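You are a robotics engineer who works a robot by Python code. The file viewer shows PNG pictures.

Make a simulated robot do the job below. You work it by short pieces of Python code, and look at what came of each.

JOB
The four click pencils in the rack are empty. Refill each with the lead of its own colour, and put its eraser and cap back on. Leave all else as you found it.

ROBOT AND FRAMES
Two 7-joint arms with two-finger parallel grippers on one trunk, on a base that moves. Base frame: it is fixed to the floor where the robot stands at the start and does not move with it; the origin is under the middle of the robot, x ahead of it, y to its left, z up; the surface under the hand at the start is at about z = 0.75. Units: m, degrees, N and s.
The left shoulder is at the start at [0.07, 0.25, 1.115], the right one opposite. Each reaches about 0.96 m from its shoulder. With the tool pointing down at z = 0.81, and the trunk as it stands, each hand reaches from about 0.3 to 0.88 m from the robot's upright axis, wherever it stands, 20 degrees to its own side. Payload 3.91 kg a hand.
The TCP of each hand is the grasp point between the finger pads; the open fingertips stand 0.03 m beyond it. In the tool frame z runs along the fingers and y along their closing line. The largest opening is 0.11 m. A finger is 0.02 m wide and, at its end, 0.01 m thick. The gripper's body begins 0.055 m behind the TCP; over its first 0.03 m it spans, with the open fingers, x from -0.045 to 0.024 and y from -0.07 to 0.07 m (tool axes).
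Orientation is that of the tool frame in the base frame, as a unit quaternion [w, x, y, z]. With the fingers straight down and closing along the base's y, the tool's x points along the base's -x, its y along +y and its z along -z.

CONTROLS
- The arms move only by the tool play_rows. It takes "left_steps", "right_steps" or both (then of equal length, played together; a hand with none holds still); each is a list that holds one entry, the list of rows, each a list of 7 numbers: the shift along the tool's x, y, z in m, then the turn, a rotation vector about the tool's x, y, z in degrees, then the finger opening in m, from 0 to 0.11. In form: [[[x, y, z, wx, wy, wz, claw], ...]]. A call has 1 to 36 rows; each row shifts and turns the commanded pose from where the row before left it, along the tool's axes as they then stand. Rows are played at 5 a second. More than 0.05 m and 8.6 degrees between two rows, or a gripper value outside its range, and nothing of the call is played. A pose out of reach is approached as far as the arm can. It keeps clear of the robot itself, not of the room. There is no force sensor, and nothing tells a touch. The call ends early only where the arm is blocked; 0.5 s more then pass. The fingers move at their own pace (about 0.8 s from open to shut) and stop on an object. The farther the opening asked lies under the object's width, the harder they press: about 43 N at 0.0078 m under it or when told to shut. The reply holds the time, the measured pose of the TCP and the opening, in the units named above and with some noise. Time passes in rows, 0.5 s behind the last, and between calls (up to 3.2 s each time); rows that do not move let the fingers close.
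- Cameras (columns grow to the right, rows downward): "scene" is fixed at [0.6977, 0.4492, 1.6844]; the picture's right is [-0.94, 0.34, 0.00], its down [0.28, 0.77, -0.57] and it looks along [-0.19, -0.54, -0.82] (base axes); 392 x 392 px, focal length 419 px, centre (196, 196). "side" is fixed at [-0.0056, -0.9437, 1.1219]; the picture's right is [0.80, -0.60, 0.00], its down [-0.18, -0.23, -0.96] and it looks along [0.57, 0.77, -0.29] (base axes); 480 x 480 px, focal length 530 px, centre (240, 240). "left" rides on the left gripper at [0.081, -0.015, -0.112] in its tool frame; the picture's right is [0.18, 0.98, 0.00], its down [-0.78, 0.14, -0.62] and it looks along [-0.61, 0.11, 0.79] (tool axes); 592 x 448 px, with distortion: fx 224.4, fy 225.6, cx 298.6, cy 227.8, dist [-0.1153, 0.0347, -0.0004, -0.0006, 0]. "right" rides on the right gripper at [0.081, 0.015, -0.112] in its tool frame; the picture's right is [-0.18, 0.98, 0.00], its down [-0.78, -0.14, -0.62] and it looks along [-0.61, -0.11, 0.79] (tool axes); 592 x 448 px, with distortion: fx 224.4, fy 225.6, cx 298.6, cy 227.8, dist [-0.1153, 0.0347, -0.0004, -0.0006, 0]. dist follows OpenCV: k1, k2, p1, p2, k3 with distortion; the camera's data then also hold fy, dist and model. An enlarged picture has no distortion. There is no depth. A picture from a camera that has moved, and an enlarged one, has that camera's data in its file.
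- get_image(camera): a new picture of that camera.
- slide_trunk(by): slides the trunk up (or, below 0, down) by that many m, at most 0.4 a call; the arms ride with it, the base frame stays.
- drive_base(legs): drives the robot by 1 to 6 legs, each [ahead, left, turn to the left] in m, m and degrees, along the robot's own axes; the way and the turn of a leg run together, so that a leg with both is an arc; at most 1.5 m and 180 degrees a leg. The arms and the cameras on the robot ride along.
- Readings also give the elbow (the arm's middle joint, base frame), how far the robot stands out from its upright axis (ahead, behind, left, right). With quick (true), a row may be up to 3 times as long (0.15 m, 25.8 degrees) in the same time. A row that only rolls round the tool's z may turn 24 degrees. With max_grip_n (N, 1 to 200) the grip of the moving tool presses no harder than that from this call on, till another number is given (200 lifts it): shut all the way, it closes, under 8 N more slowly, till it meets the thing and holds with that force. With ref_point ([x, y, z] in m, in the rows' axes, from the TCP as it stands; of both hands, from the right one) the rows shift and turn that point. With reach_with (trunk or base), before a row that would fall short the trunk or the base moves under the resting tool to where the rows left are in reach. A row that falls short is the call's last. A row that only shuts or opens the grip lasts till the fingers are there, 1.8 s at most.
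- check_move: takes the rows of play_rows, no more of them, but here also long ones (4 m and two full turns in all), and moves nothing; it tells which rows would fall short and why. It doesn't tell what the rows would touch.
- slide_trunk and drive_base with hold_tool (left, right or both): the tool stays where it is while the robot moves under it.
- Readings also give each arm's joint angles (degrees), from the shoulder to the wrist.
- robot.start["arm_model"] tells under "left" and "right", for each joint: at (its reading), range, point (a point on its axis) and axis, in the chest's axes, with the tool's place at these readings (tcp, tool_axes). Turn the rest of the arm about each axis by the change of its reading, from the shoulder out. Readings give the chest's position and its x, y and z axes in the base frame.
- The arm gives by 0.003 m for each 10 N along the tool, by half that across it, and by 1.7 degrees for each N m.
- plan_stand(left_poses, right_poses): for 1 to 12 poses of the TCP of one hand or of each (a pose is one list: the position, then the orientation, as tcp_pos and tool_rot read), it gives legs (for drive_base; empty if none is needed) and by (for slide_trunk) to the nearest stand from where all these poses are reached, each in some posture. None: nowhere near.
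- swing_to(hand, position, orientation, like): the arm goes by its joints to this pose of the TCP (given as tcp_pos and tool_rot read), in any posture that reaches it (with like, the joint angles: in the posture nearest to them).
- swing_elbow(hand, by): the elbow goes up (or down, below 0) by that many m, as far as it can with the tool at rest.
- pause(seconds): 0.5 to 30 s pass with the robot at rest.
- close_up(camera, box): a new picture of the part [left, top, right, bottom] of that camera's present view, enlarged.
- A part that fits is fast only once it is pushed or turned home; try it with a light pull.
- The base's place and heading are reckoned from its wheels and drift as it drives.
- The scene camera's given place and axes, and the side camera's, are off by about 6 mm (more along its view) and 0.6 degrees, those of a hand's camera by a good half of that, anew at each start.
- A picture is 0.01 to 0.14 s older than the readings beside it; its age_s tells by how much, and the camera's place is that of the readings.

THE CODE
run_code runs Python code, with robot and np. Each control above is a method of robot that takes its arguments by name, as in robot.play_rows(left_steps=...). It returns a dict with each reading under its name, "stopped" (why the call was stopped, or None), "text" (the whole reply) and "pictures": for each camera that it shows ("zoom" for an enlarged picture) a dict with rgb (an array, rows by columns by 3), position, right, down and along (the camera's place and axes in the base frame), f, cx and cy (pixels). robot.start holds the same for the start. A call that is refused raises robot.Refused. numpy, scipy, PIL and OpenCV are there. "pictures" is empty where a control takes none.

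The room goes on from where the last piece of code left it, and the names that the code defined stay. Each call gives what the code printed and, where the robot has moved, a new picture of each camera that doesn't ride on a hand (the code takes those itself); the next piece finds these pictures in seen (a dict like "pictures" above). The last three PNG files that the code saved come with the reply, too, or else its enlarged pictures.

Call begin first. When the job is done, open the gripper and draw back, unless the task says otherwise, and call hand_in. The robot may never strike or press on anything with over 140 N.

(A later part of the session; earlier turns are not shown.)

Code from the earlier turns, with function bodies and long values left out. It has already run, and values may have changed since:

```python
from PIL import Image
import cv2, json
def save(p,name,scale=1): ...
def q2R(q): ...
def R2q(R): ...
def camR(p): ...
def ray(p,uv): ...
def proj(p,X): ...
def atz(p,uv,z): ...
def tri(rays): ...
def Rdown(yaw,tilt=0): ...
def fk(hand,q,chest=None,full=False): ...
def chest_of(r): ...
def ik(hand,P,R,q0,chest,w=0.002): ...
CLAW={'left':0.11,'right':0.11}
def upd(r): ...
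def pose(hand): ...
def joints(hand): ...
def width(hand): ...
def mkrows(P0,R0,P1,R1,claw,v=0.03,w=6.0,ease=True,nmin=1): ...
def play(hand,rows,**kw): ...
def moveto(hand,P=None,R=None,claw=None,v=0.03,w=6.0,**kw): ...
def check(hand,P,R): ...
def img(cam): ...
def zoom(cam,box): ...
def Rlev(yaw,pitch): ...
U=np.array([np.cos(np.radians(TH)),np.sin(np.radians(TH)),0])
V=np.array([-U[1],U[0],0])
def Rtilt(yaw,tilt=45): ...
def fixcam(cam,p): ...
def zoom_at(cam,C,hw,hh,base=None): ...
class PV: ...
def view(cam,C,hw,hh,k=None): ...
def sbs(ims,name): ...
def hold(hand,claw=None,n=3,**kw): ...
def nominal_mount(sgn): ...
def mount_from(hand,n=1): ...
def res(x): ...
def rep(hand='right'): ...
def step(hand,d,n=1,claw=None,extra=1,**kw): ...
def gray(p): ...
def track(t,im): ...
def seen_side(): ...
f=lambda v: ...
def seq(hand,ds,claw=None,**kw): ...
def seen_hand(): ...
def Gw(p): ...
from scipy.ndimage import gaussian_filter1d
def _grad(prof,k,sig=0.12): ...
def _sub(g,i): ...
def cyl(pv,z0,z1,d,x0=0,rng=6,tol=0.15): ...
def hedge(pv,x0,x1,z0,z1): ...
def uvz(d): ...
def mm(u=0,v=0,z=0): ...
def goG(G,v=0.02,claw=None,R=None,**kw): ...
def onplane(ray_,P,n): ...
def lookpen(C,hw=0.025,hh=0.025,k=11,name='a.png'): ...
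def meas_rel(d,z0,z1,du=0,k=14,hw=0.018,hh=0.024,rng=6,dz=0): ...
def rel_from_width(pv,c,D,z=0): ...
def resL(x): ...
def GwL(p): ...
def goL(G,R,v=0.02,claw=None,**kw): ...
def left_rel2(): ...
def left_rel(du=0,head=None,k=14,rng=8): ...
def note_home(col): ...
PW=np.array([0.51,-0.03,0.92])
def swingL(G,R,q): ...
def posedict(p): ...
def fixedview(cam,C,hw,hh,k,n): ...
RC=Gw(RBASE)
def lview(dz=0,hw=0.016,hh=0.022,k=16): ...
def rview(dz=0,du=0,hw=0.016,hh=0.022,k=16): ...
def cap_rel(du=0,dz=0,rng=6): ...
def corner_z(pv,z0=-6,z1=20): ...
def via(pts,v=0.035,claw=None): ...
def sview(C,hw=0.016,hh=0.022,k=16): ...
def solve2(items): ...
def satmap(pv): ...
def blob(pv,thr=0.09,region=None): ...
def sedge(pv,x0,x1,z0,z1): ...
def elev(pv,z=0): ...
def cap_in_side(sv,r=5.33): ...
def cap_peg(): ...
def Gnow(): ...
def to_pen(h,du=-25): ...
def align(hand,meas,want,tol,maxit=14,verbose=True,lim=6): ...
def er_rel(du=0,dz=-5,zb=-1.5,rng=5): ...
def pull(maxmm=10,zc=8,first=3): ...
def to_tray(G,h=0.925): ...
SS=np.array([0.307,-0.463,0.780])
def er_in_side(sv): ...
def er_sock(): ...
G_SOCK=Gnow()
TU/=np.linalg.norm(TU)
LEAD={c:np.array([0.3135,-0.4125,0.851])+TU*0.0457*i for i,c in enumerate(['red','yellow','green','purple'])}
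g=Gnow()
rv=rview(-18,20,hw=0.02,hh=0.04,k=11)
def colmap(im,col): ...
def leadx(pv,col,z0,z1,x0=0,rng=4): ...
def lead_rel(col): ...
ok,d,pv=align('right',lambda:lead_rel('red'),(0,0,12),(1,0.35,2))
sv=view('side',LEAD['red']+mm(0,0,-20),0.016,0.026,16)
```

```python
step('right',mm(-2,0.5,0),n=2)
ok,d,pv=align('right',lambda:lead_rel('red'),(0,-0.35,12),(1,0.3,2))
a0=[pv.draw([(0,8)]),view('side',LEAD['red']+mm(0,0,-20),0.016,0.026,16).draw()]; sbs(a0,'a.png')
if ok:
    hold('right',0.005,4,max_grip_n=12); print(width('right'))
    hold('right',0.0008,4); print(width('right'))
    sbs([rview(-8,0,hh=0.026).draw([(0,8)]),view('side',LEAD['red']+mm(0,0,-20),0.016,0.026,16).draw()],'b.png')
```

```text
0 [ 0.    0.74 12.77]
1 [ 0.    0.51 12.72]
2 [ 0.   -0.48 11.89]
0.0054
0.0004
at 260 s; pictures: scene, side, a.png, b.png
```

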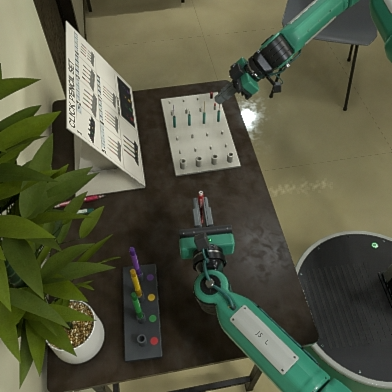

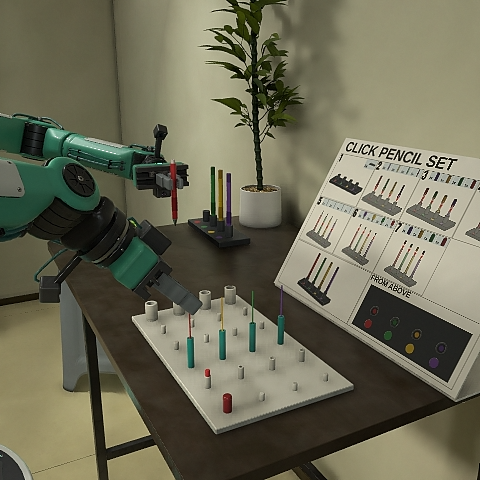

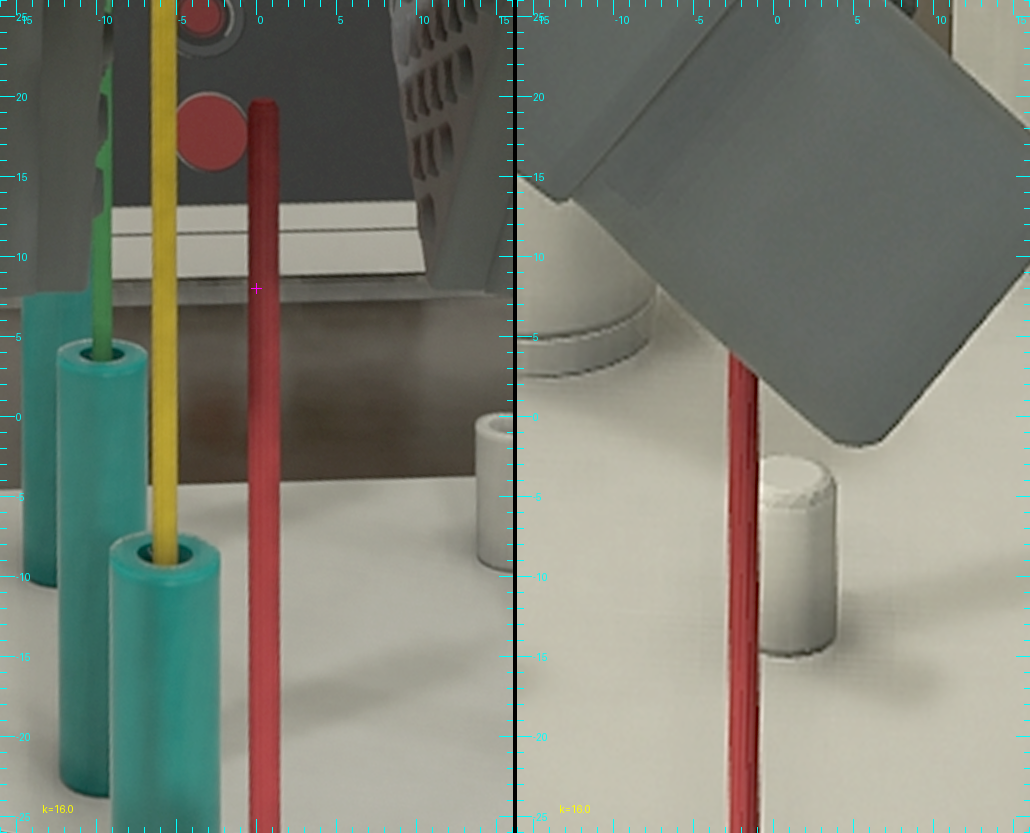

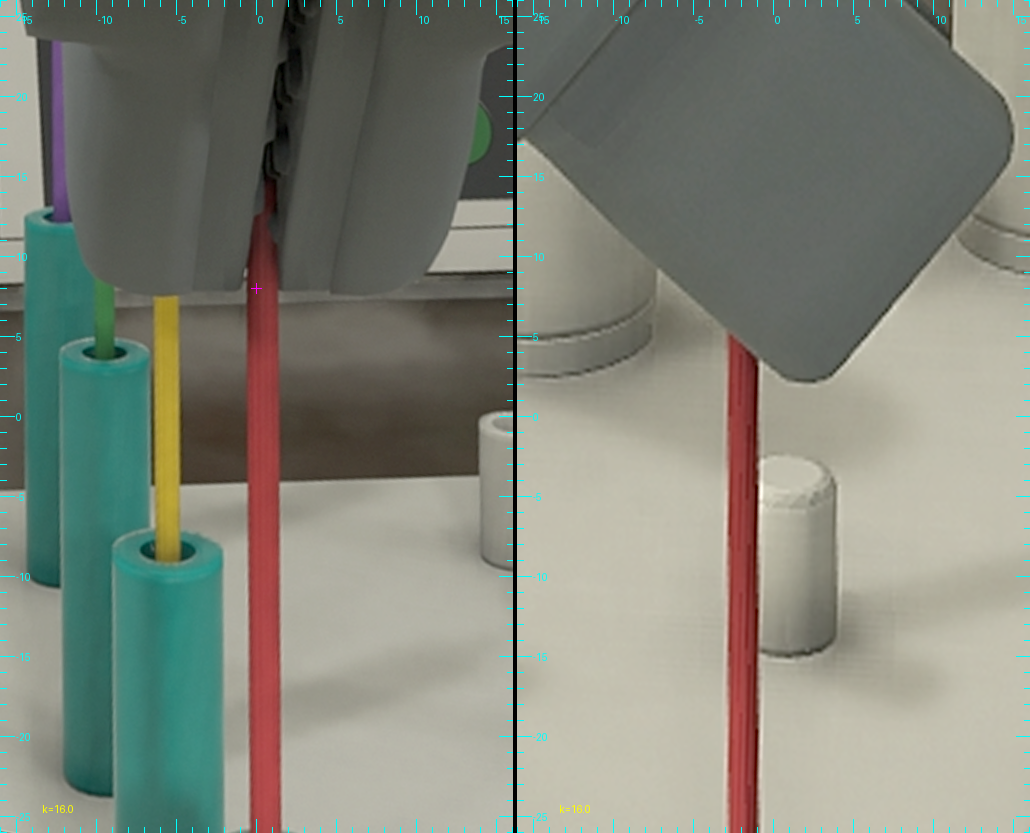

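```python
G_L0=Gnow()
step('right',mm(0,0,52),n=26)
print(width('right'),Gnow())
rv=rview(-42,0,hw=0.016,hh=0.055,k=8); sv=view('side',LEAD['red']+mm(0,0,0),0.025,0.055,8)
sbs([rv.draw([(0,42)]),sv.draw()],'a.png')
```

```text
0.0004 [ 0.3139 -0.4111  0.8893]
at 266 s; pictures: scene, side, a.png
```

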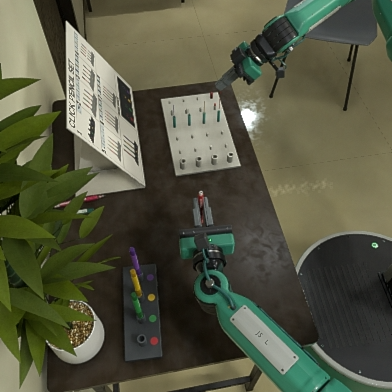

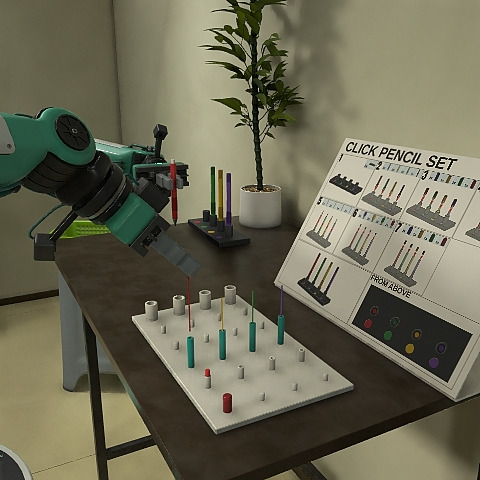

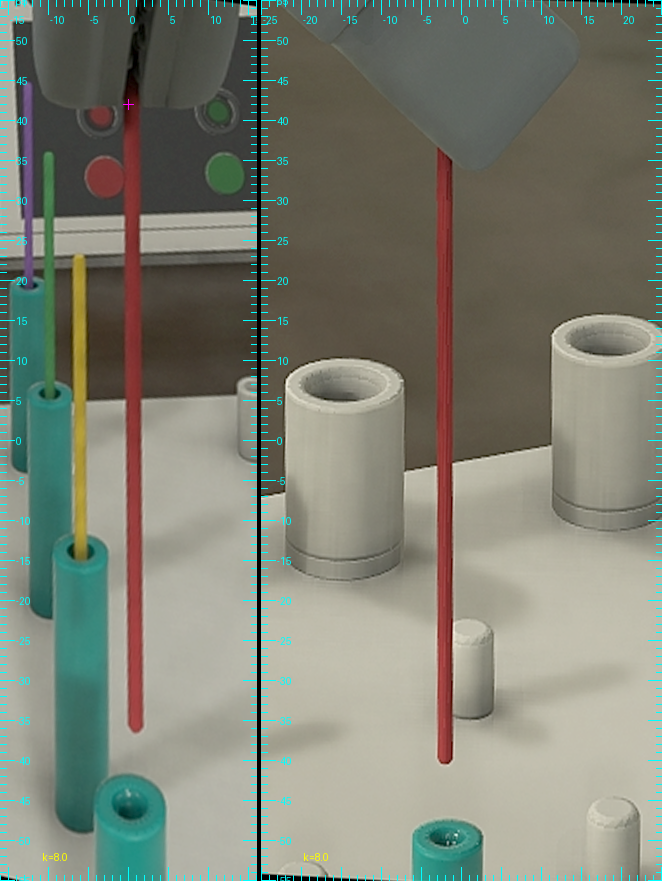

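```python
G_PEN=np.array([0.5140,-0.0315,0.9605]); LT=78.3
def lead_to_pen():
    g=Gnow(); g[2]=0.98
    via([g],v=0.02)
    via([(0.43,-0.22,1.06),G_PEN+mm(0,-30,8+LT+22)],v=0.03)
    via([G_PEN+mm(0,0,8+LT+12)],v=0.01)
lead_to_pen()
rv=rview(-LT,0,hw=0.016,hh=0.04,k=11); lv=lview(15,hw=0.016,hh=0.04,k=11)
sbs([rv.draw(),lv.draw()],'a.png')
```

```text
G [ 0.3139 -0.4103  0.9815] err [-0.2  0.8  1.5] deg [-0.26  0.42 -0.06] [  69.    97.8  -58.6  130.7 -108.8   60.2 -139.3] w 0.0004
G [ 0.5079 -0.0601  1.0684] err [ 0.5  0.8 -0.4] deg [-0.08 -0.59 -0.18] [  93.    28.4  -69.2  113.5 -125.4  102.  -105.1] w 0.0004
G [ 0.5121 -0.0322  1.0583] err [-1.7 -1.1 -0.5] deg [0.1  0.27 0.23] [  92.9   24.5  -70.5  111.6 -125.8  102.4 -103.3] w 0.0004
at 275 s; pictures: scene, side, a.png
```

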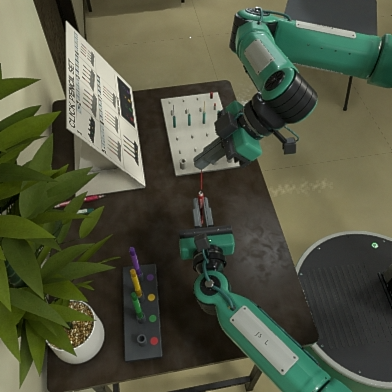

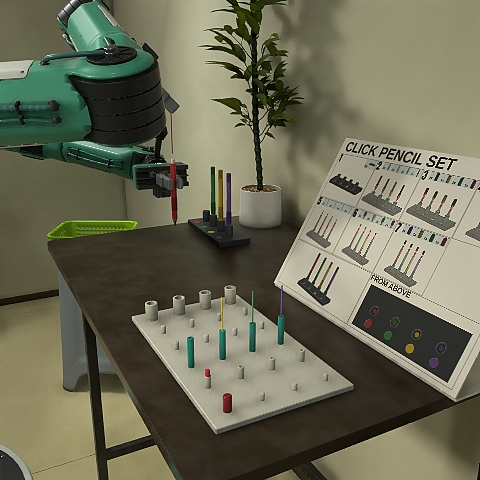

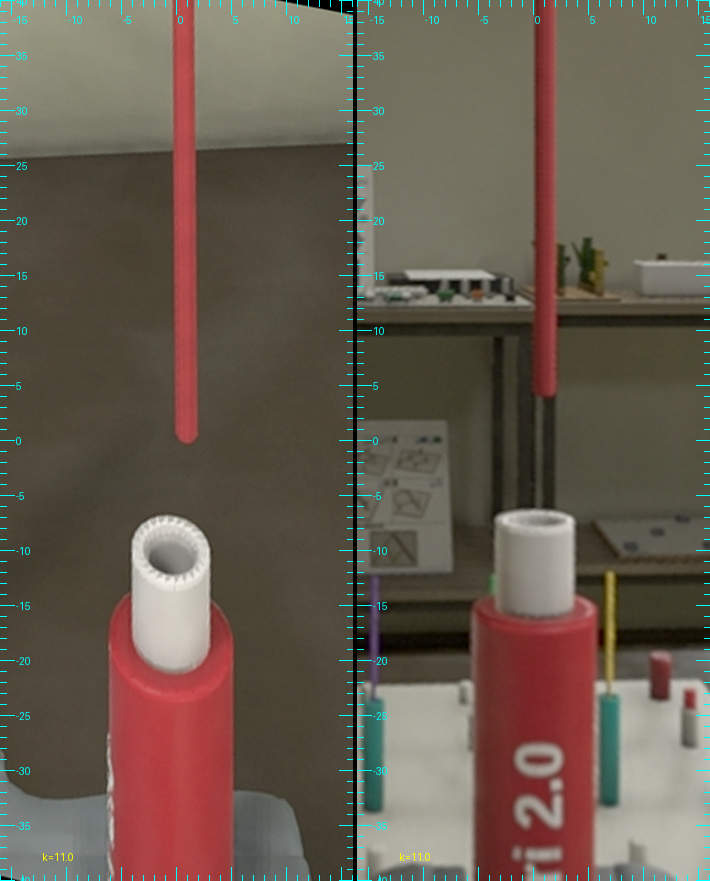

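```python
def lead_tip(pv,col,x,zlo,zhi):
    cm=colmap(pv.im,col)[:,np.abs(pv.xs-x)<0.5].mean(1); cm=gaussian_filter1d(cm,2)
    ref=np.median(cm[(pv.zs>zhi)&(pv.zs<zhi+5)]); idx=np.where((pv.zs<=zhi)&(pv.zs>=zlo))[0]
    for i in idx:
        if cm[i]<0.45*ref: return pv.zs[i]
    return zlo
TUBE_TOP=7.9
def lead_pen(col):
    lv=lview(15,hh=0.024); tx=cyl(lv,-13,-9.5,7.2,rng=1.5,tol=0.06)[0]
    x=leadx(lv,col,14,21,x0=0,rng=5); zt=lead_tip(lv,col,x,-7,14); x=leadx(lv,col,zt+1.5,zt+7,x0=x,rng=1); h=zt+15-TUBE_TOP
    rv=rview(-LT,0,hh=0.024); xr=leadx(rv,col,2,8,x0=0.8,rng=3)
    c=cyl(rv,-h-6,-h-2,7.2,x0=xr,rng=4,tol=0.06)
    d=solve2([(rv,xr,c[0]),(lv,x,tx)])
    return np.array([d[0],d[1],-h]),(rv,lv,c,xr)
d,(rv,lv,c,xr)=lead_pen('red'); print(d,c,xr)
step('right',mm(d[0],d[1],d[2]+5),n=6)
ok,d,(rv,lv,c,xr)=align('right',lambda:lead_pen('red'),(0,0,-3),(0.5,0.5,1.2)); print(c,xr)
sbs([rv.draw(),lv.draw()],'a.png')
```

```text
[  1.0125   1.2714 -10.85  ] (np.float64(-0.4896235107549014), np.float64(7.0611516398016185), np.float64(547.3680968775401)) 0.8958453078665407
0 [ 0.48  1.86 -4.91]
1 [ 1.2   0.27 -3.54]
2 [-0.04  0.59 -3.66]
3 [-0.2  -0.89 -2.29]
4 [-0.46 -0.25 -2.54]
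(np.float64(1.2235363243698778), np.float64(7.129234040550948), np.float64(556.7580793005626)) 0.9211084384672823
at 278 s; pictures: scene, side, a.png
```

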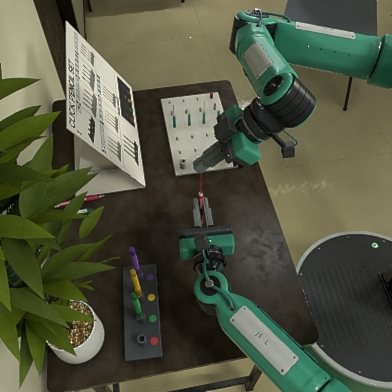

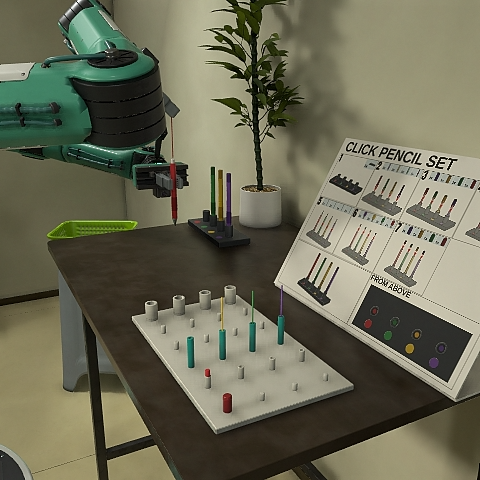

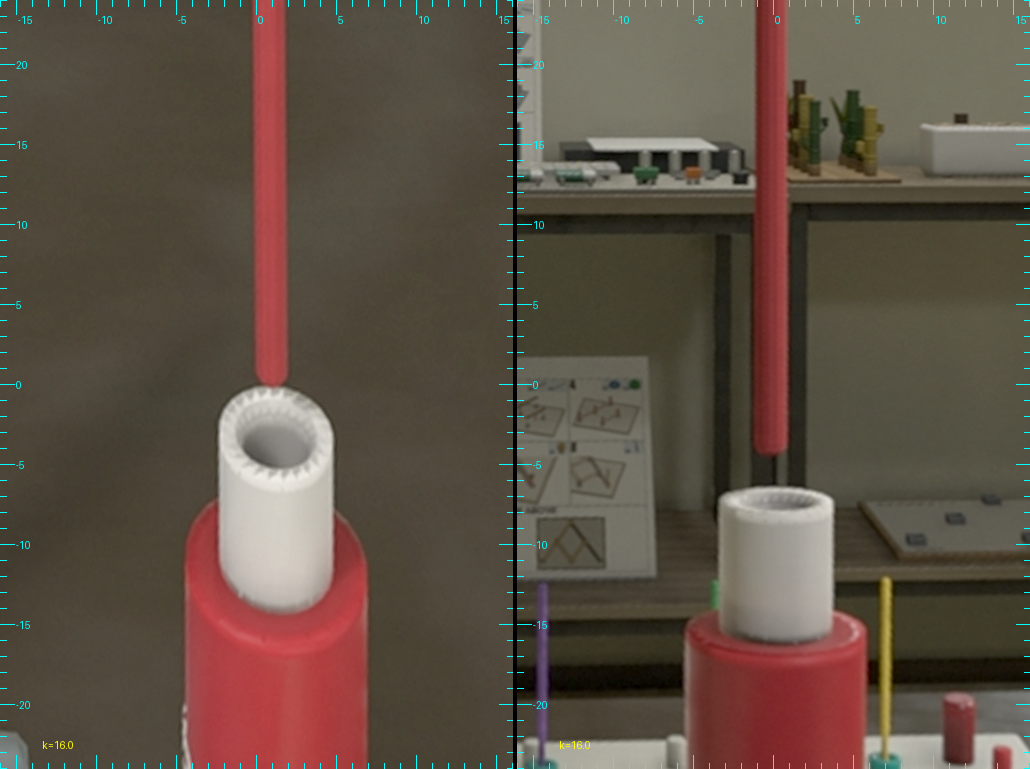

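```python
def mouth(col,hG):
    """hG: expected height of G above the tube's top; returns offset (u,v) and measured height"""
    lv=lview(15,hh=0.024); tx=cyl(lv,-13,-9.5,7.2,rng=1.5,tol=0.06)[0]
    x=leadx(lv,col,-5.5,-2.5,x0=tx,rng=2.5)
    rv=rview(-hG,0,hh=0.024); c=cyl(rv,-7,-4,7.15,x0=0.6,rng=2.5,tol=0.06); xr=leadx(rv,col,5,9,x0=c[0],rng=2.5)
    d=solve2([(rv,xr,c[0]),(lv,x,tx)])
    e=elev(rv); zb=hedge(rv,c[0]-0.7,c[0]+0.7,-8-3.6*e-3.5,-8-3.6*e+3.5)   # white tube meets barrel, in front
    return np.array([d[0],d[1],hG-(zb+3.6*elev(rv,zb)+8)]),(rv,lv,xr)
hG=LT+2.5
for dz in (7,10):
    step('right',mm(0,0,-dz),n=int(dz)); hG-=dz
    m,(rv,lv,xr)=mouth('red',hG); print(hG,m,xr)
sbs([rv.draw(),lv.draw()],'a.png')
```

```text
73.8 [-0.7412  0.202  75.3046] 0.8578904051863354
63.8 [-0.4952  0.2267 64.8604] 0.7851299264337186
at 282 s; pictures: scene, side, a.png
```

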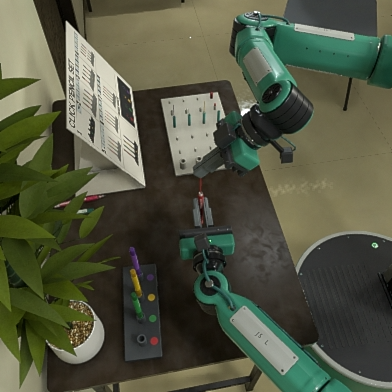

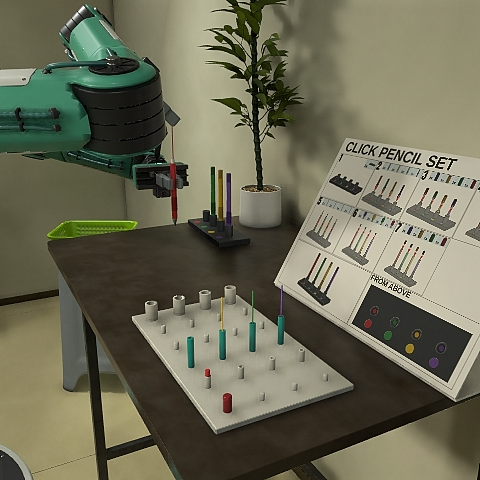

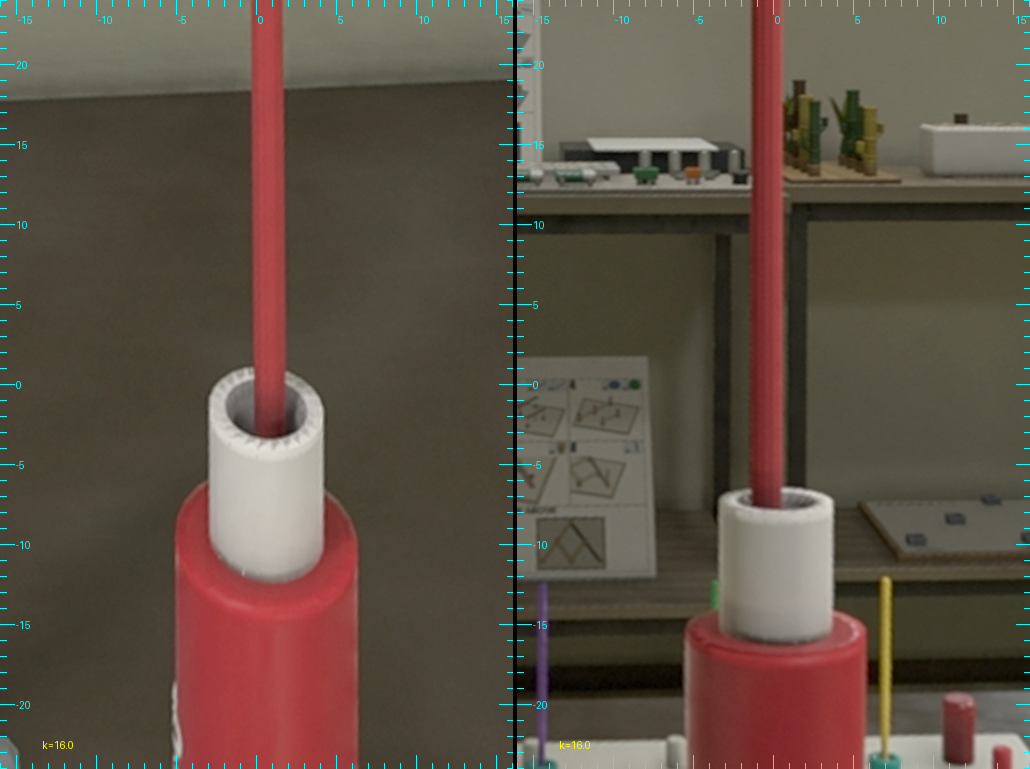

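```python
hG=m[2]
while hG>14:
    dz=min(10,hG-12)
    step('right',mm(0.5*m[0],0.5*m[1],-dz),n=int(np.ceil(dz))); hG-=dz
    m,(rv,lv,xr)=mouth('red',hG); print(round(hG,1),m,xr)
    if not np.all(np.isfinite(m)) or abs(m[2]-hG)>3 or np.abs(m[:2]).max()>1.3: print('check'); break
    hG=m[2]
sbs([rv.draw(),lv.draw()],'a.png')
```

```text
54.9 [-0.5429 -0.6557 55.0822] 0.7149877838218472
45.1 [-0.3912  0.399  44.3372] 0.5850024641599312
34.3 [-0.4048  0.0045 35.5681] 0.5791723258719195
25.6 [-0.0252  0.1785 24.074 ] 0.5009549324779989
14.1 [-0.8016  0.0779 14.3509] 0.4248798565315006
12.0 [-0.7485  0.1377 13.3574] 0.2762104429881802
at 295 s; pictures: scene, side, a.png
```

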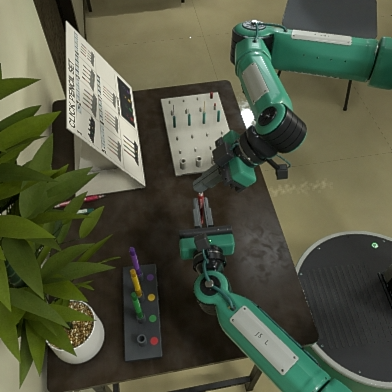

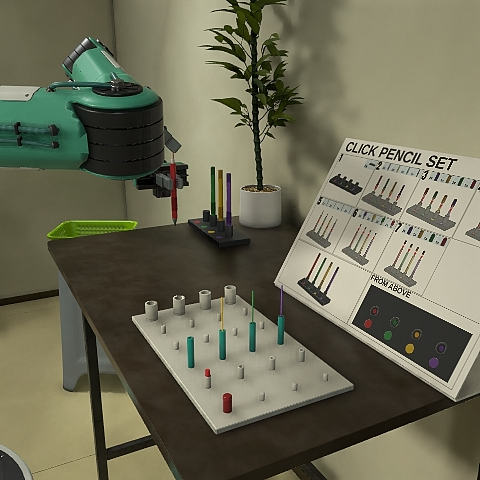

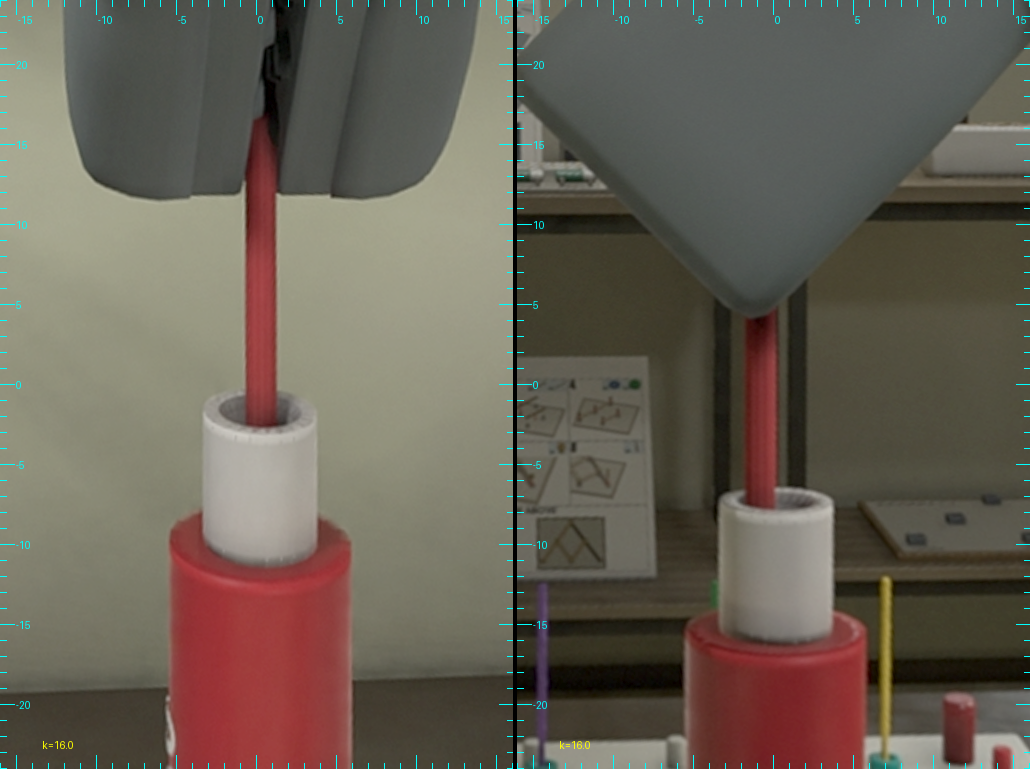

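```python
hold('right',0.012,4)
sbs([rview(-13,0,hh=0.024).draw(),lview(15,hh=0.024).draw()],'a.png')
```

```text
at 296 s; pictures: scene, side, a.png
```

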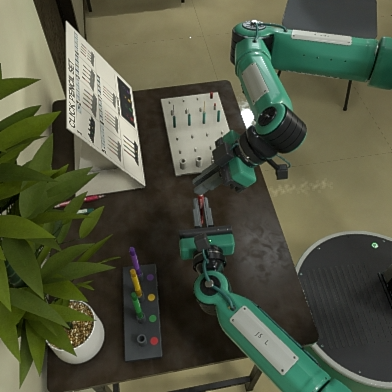

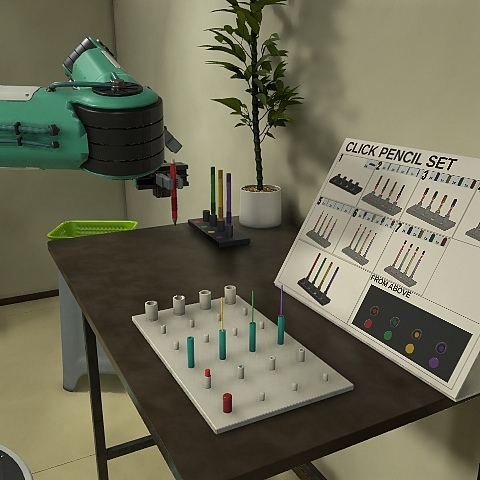

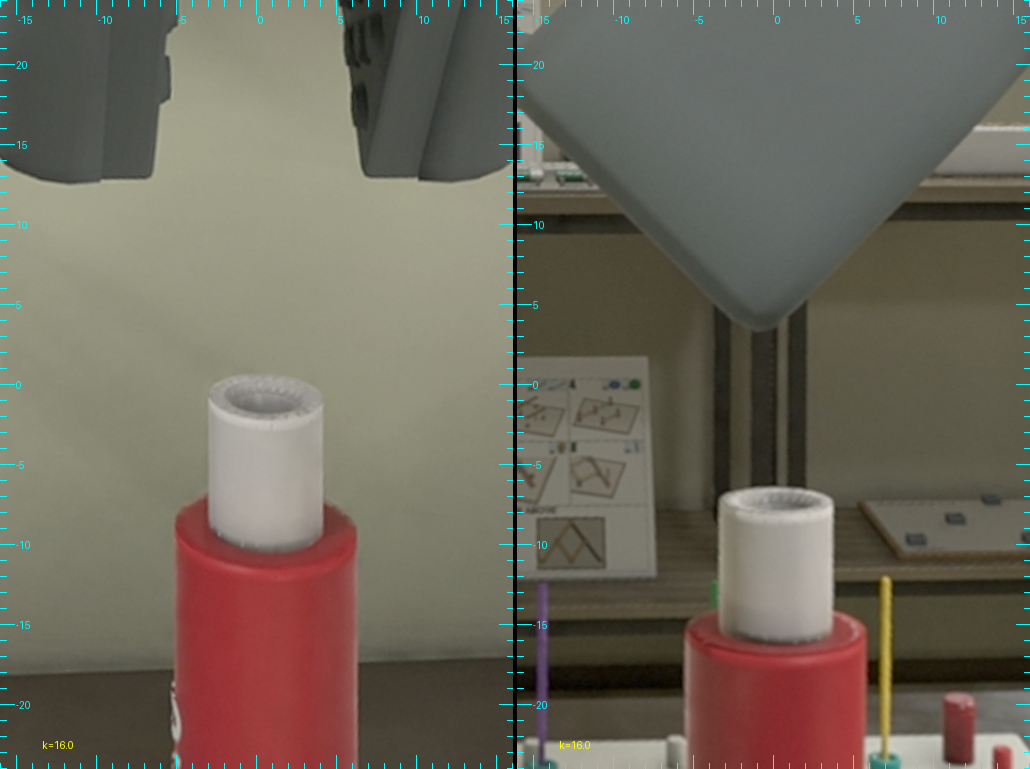

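```python
step('right',mm(0,0,30),n=4)
Rd=Rtilt(-13,8); TOP=G_PEN+mm(0,0,8)
camt=np.array([0.081,0.015,-0.112])+np.array([0.002,0.003,0])
Pt=TOP+mm(0,0,165)-Rd@camt; print(Pt); check('right',Pt,Rd)
r=moveto('right',Pt,Rd,v=0.015,w=4); print(joints('right'))
b=img('right'); uv=proj(b,TOP); print(uv,b['position']-TOP)
z=zoom('right',(uv[0]-49,max(0,uv[1]-37),uv[0]+49,max(0,uv[1]-37)+74)); save(z,'a.png',1.5)
view('side',PW+mm(0,0,-75),0.02,0.03,12).draw().save('b.png')
```

```text
[ 0.6052 -0.071   1.0341]
every row is in reach
right at [ 0.6037 -0.072   1.0345] err mm [-1.5 -1.   0.4] deg [ 0.09 -0.09  0.11] w 0.0116
[  93.    15.4  -71.8   69.1 -101.   103.7 -127.9]
[298.7709   7.1719] [ 0.0008 -0.0051  0.1663]
at 301 s; pictures: scene, side, a.png, b.png
```

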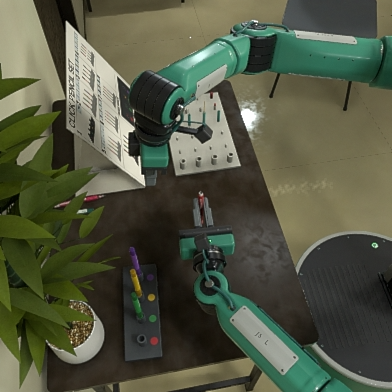

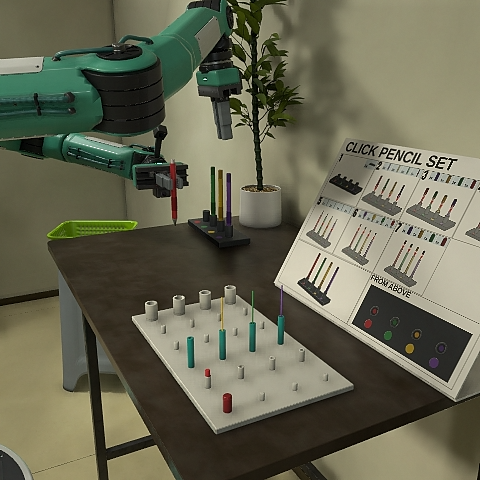

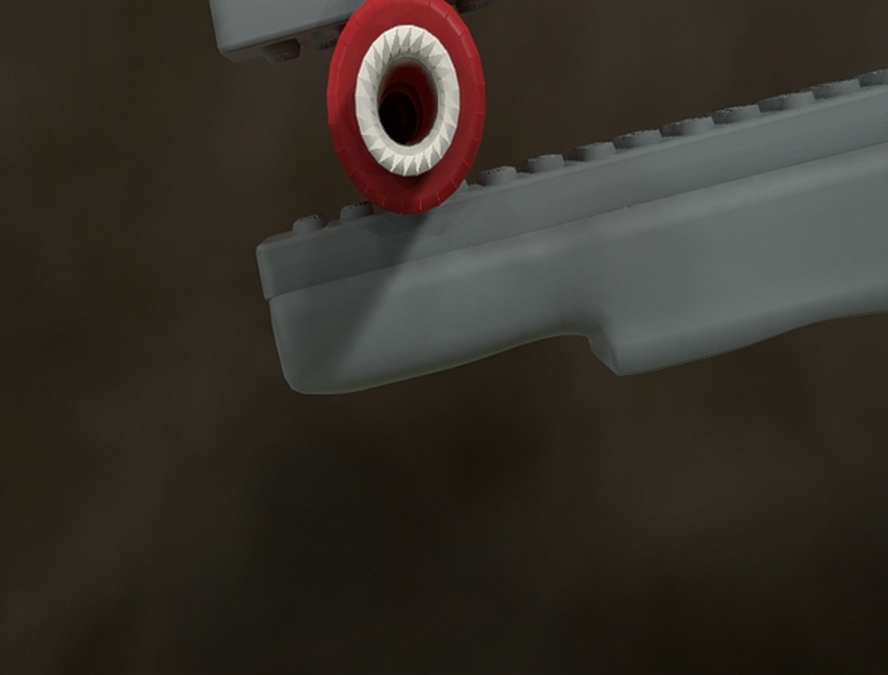

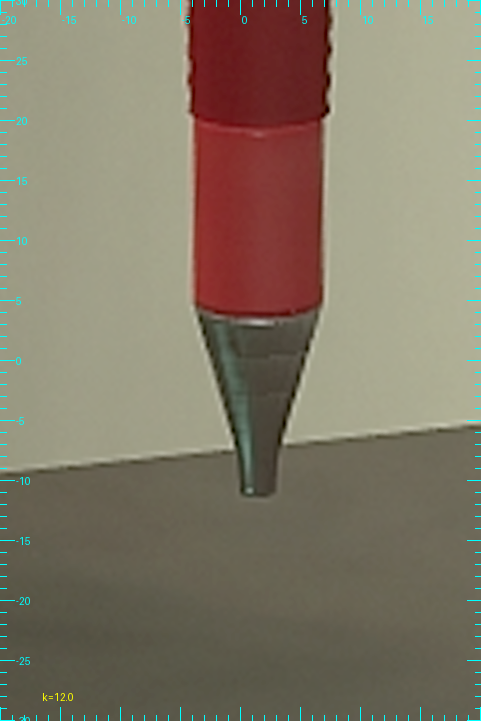

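```python
step('right',mm(-2,4.5,0),n=3)
def bore(name='a.png'):
    zs=[zoom('right',(250,0,348,74))['rgb'].astype(float) for _ in range(4)]; a=np.mean(zs,0)
    w=(a.min(2)>170); ys,xs=np.nonzero(w); cy,cx=int(ys.mean()),int(xs.mean())
    c=a[max(0,cy-60):cy+60,cx-60:cx+60]
    Image.fromarray(np.clip(255*(c/120)**0.5,0,255).astype(np.uint8)).resize((c.shape[1]*6,c.shape[0]*6),Image.BICUBIC).save(name)
bore()
```

```text
at 302 s; pictures: scene, side, a.png
```

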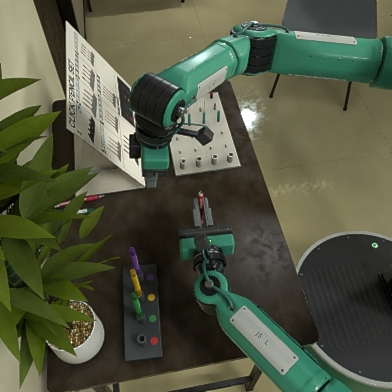

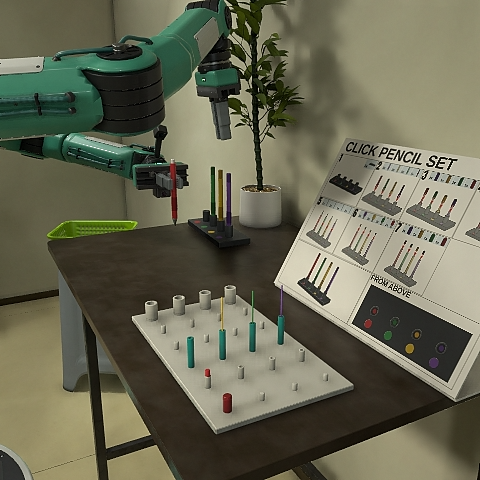

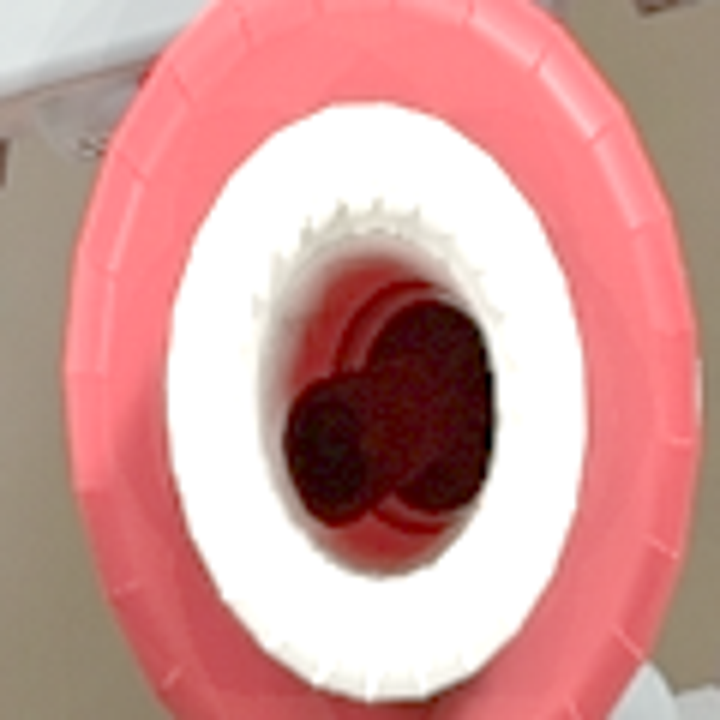

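```python
r=goG(G_PEN+mm(0,-40,70),v=0.015,w=4,claw=0.024)
def finger_corner_side(sv):
    f=cv2.GaussianBlur(sv.im,(0,0),1.5).astype(np.float32); s_=f.sum(2)
    m=((f[...,2]-f[...,0])/(s_+1)>-0.012)&(satmap(sv)<0.06)&(s_<420)&(s_>90)
    m=cv2.morphologyEx(m.astype(np.uint8),cv2.MORPH_OPEN,np.ones((21,21),np.uint8))
    n,lab,st,_=cv2.connectedComponentsWithStats(m); m=lab==1+np.argmax(st[1:,4])
    rows=np.nonzero(m.any(1))[0]; r1=rows.max(); rr=r1-int(1.0*sv.k)
    return sv.xs[m[rr]].mean(),sv.zs[r1]
def u_from_side(sv,xobj,v):
    xc,zc=finger_corner_side(sv); aU,aV=sv.a@U,sv.a@V
    xg=xc+aV*(CLAW['right']*500+7)
    return (xobj-xg-aV*v)/aU+0.8
def er_tray_rel(zb=-1.5,rng=5):
    sv=sview(SS+mm(0,0,-3),hw=0.02,hh=0.022)
    sx=cyl(sv,-17,-12,7.9,x0=-2.3,rng=3,tol=0.06)[0]
    pv=rview(-5,0,hh=0.022); o=zb+5
    c2=cyl(pv,o+1.5,o+5,6.2,rng=rng,tol=0.07)
    u=u_from_side(sv,sx,-c2[0]); X=onplane(pv.ray(c2[0],o+4),RC+mm(u,0,0),U)
    z=hedge(pv,c2[0]-1,c2[0]+1,o-5,o+3); S=onplane(pv.ray(c2[0],z),X-U*0.0031,U)
    d=uvz(X-RC); d[2]=uvz(S-RC)[2]; return d,(pv,sv)
G_ER=np.array([0.3040,-0.4648,0.7770])
via([(0.44,-0.22,0.985),G_ER*[1,1,0]+[0,0,0.925]])
via([G_ER+mm(0,0,20)],v=0.02)
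via([G_ER+mm(0,0,4)],v=0.005)
d,(pv,sv)=er_tray_rel(-5); print(d,finger_corner_side(sv))
sbs([pv.draw([(0,5)]),sv.draw([finger_corner_side(sv)])],'a.png')
```

```text
right at [ 0.4886 -0.067   1.057 ] err mm [-1.2 -0.   1. ] deg [-0.09  0.04  0.03] w 0.0238
G [ 0.3011 -0.4663  0.9256] err [-2.5 -2.1  0.6] deg [-0.13  0.3  -0.12] [  71.9  102.5  -72.4  125.6 -110.    47.8 -146.5] w 0.0238
G [ 0.3068 -0.4633  0.7972] err [2.4 2.1 0.2] deg [-0.13 -0.32  0.03] [  62.8   97.7  -85.3  122.5 -136.5   32.9 -127.8] w 0.0238
G [ 0.3034 -0.4639  0.7814] err [-0.7  0.7  0.4] deg [0.19 0.26 0.02] [  61.6   97.   -86.7  121.7 -139.2   31.6 -125.6] w 0.0238
[-0.9091 -0.5011 -4.097 ] (np.float64(5.65625), np.float64(-10.625))
at 314 s; pictures: scene, side, a.png
```

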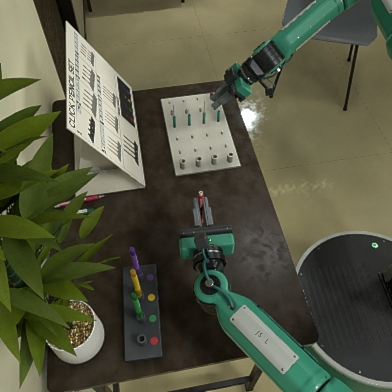

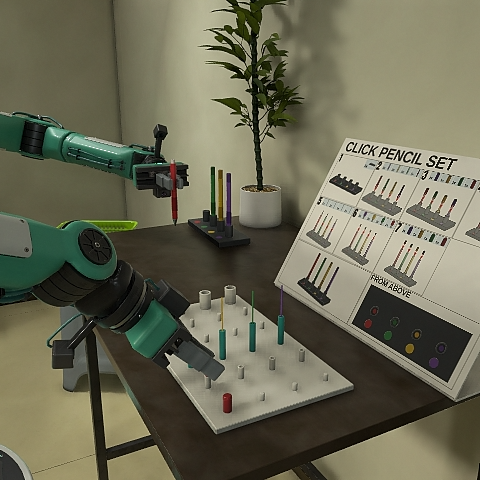

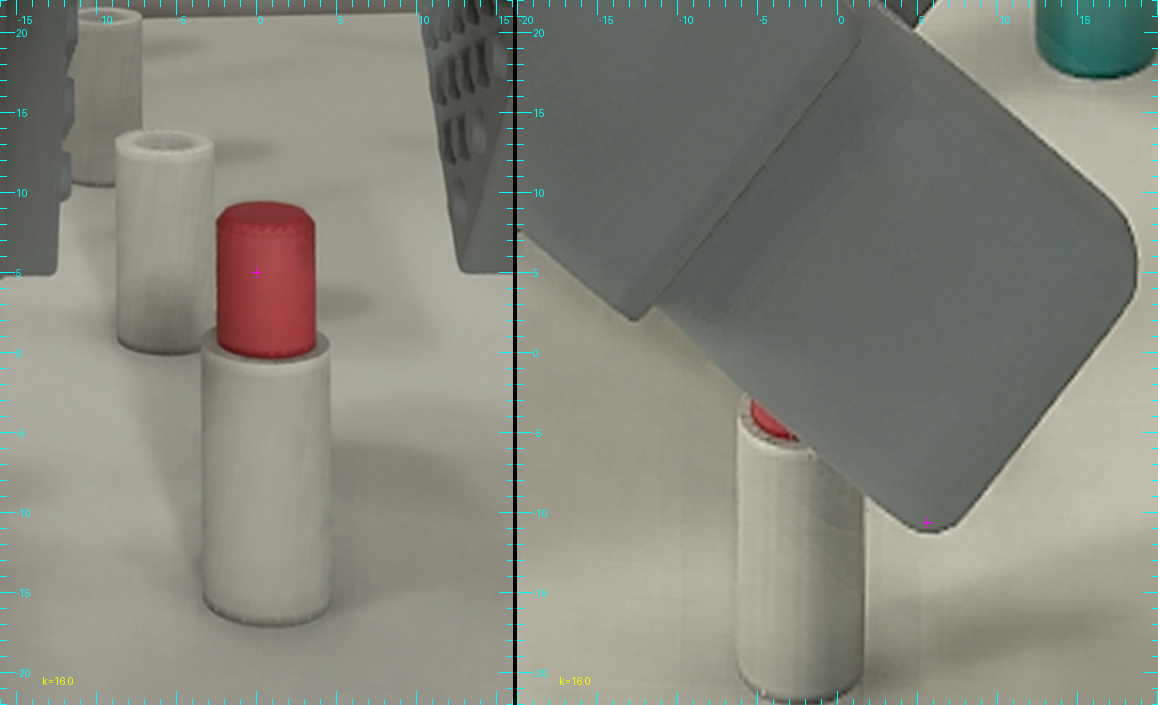

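```python
ok,d,(pv,sv)=align('right',lambda:er_tray_rel(-2.5),(-0.8,-0.25,-1.8),(1.2,0.3,0.5))
if ok:
    hold('right',0.0,1,max_grip_n=25); hold('right',0.0,2); print(width('right'))
    a0=rview(-5).draw([(0,5)])
    step('right',mm(0,0,14),n=7)
    sbs([a0,rview(-5).draw([(0,5)]),sview(SS+mm(0,0,5)).draw()],'a.png')
```

```text
0 [-1.3  -0.44 -3.96]
1 [ 0.09 -0.87 -2.75]
2 [ 0.19 -0.52 -2.12]
0.0048
at 319 s; pictures: scene, side, a.png
```

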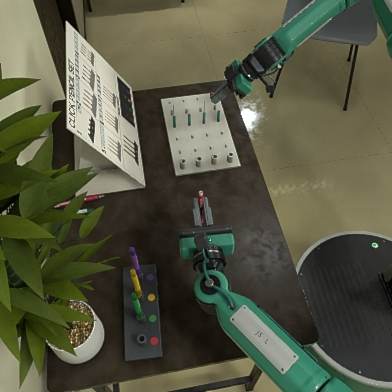

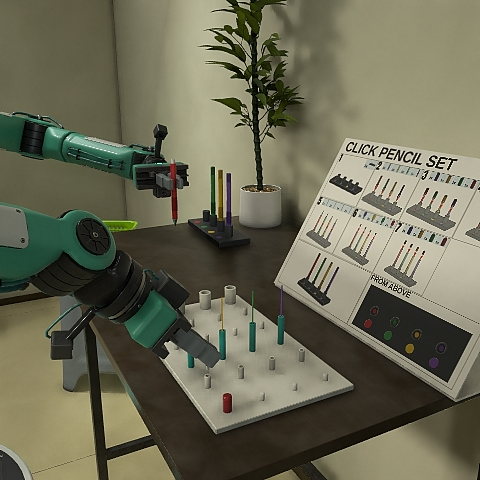

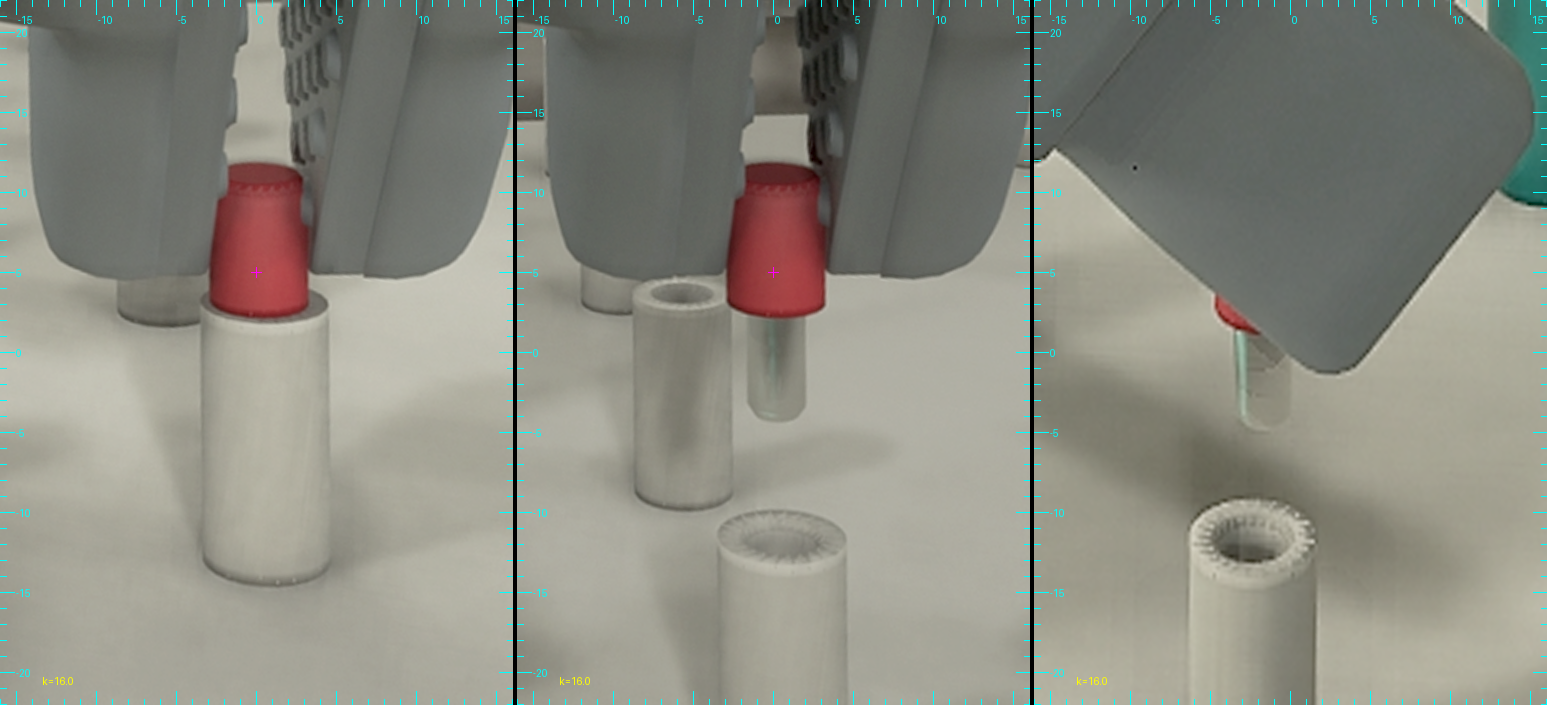

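```python
def back_to_pen(h):
    g=Gnow(); via([g*[1,1,0]+[0,0,0.925]],v=0.025)
    via([(0.44,-0.22,0.995),G_PEN+mm(0,-30,h+10)])
    via([G_PEN+mm(0,0,h)],v=0.01)
back_to_pen(25)
def er_pen(col):
    lv=lview(15,hh=0.02); tx=cyl(lv,-13,-9.5,7.2,rng=1.5,tol=0.06)[0]
    cm=cv2.GaussianBlur(colmap(lv.im,col),(0,0),1.2); reg=((lv.zs>-8.2)&(lv.zs<19))[:,None]&(np.abs(lv.xs)<7)[None,:]
    thr=0.55*np.percentile(cm[reg],99.7); m=(cm>thr)&reg
    m=cv2.morphologyEx(m.astype(np.uint8),cv2.MORPH_OPEN,np.ones((5,5),np.uint8))>0
    zf=lv.zs[m.any(1)].min(); xs=lv.xs[m.any(0)]
    st=cyl(lv,max(zf-5,-6),zf-1.5,3.8,x0=(xs.min()+xs.max())/2,rng=1.5,tol=0.06) if zf>-3.5 else ((xs.min()+xs.max())/2,0,0)
    h=zf+15+2.6*elev(lv,zf)-TUBE_TOP
    rv=rview(-10,0,hh=0.02); xr=cyl(rv,8.2,9.3,6.2,x0=0.25,rng=1.0,tol=0.06)[0]; zc=8-h
    c=cyl(rv,zc-6.5,zc-3,7.15,x0=xr,rng=4,tol=0.06)
    d=solve2([(rv,xr,c[0]),(lv,st[0],tx)])
    return np.array([d[0],d[1],-h]),(rv,lv,(xs.min(),xs.max(),st,zf),c,xr)
d,(rv,lv,*info)=er_pen('red'); print(d,info); sbs([rv.draw(),lv.draw()],'a.png')
```

```text
G [ 0.3053 -0.4633  0.9238] err [ 0.6 -0.3 -1.2] deg [0.16 0.01 0.01] [  67.5  102.3  -68.1  125.4 -109.7   47.3 -145.7] w 0.0048
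G [ 0.507  -0.0619  0.9963] err [ 0.  -1.2  0.8] deg [0.17 0.11 0.01] [  88.6   30.2  -73.6  116.3 -129.7   98.2 -102.2] w 0.0048
G [ 0.5137 -0.0322  0.983 ] err [-0.2 -0.7 -2.5] deg [0.01 0.03 0.08] [  88.2   25.8  -75.4  114.5 -131.6   98.8  -99.8] w 0.0048
[ -1.0222   0.8458 -12.1562] [(np.float64(-3.875), np.float64(2.0625), (np.float64(-0.9178702938687948), np.float64(3.807964387128001), np.float64(390.5756206069964)), np.float64(4.6875)), (np.float64(-0.5739251718434897), np.float64(7.100345403338732), np.float64(137.51802914041008)), np.float64(0.15947179389790023)]
at 328 s; pictures: scene, side, a.png
```

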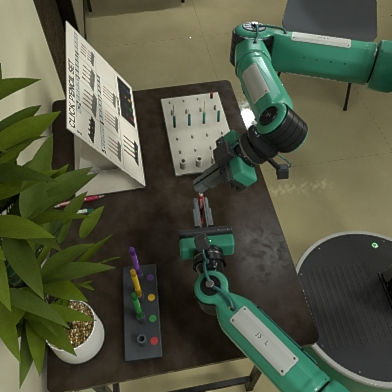

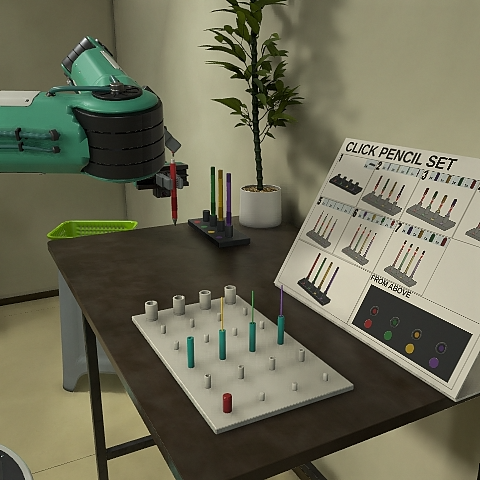

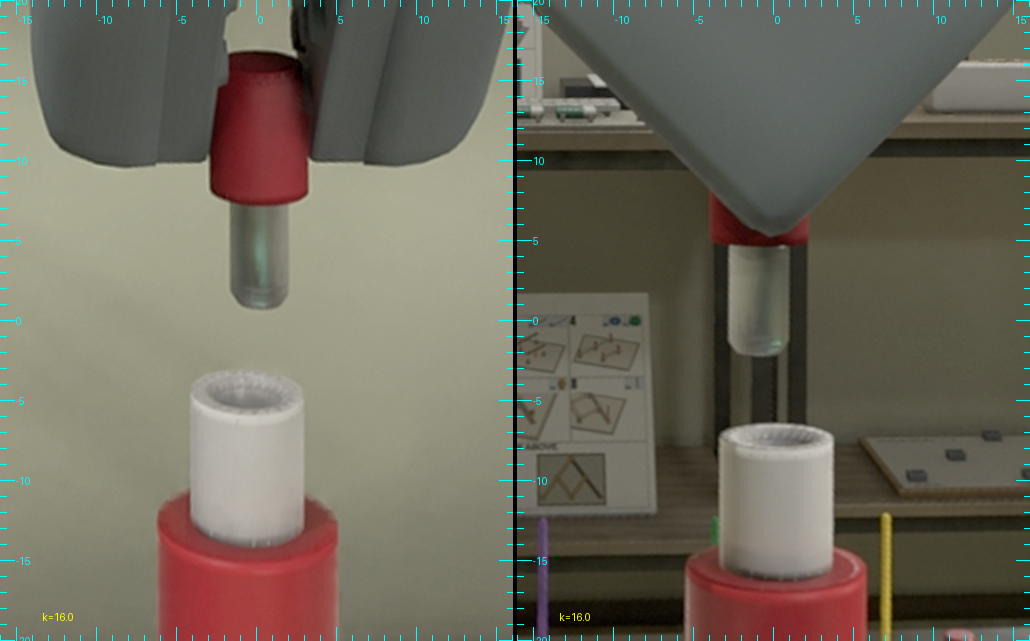

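```python
ok,d,(rv,lv,*info)=align('right',lambda:er_pen('red'),(0,0,-9.4),(0.55,0.5,1.0))
if ok:
    step('right',mm(0.4*d[0],0.4*d[1],-5.5),n=6)
    d,(rv,lv,*info)=er_pen('red'); print(d,info); sbs([rv.draw(),lv.draw()],'a.png')
```

```text
0 [ -1.02   0.85 -12.16]
1 [ -0.11   0.5  -11.18]
2 [ 0.75 -0.1  -9.65]
3 [-0.33 -0.4  -9.59]
[-0.3701 -0.1934 -4.1379] [(np.float64(-3.25), np.float64(2.875), (np.float64(-0.1875), 0, 0), np.float64(-3.5)), (np.float64(0.3937162910341492), np.float64(7.0733306914010665), np.float64(77.24428807874233)), np.float64(0.15841681862023194)]
at 332 s; pictures: scene, side, a.png
```

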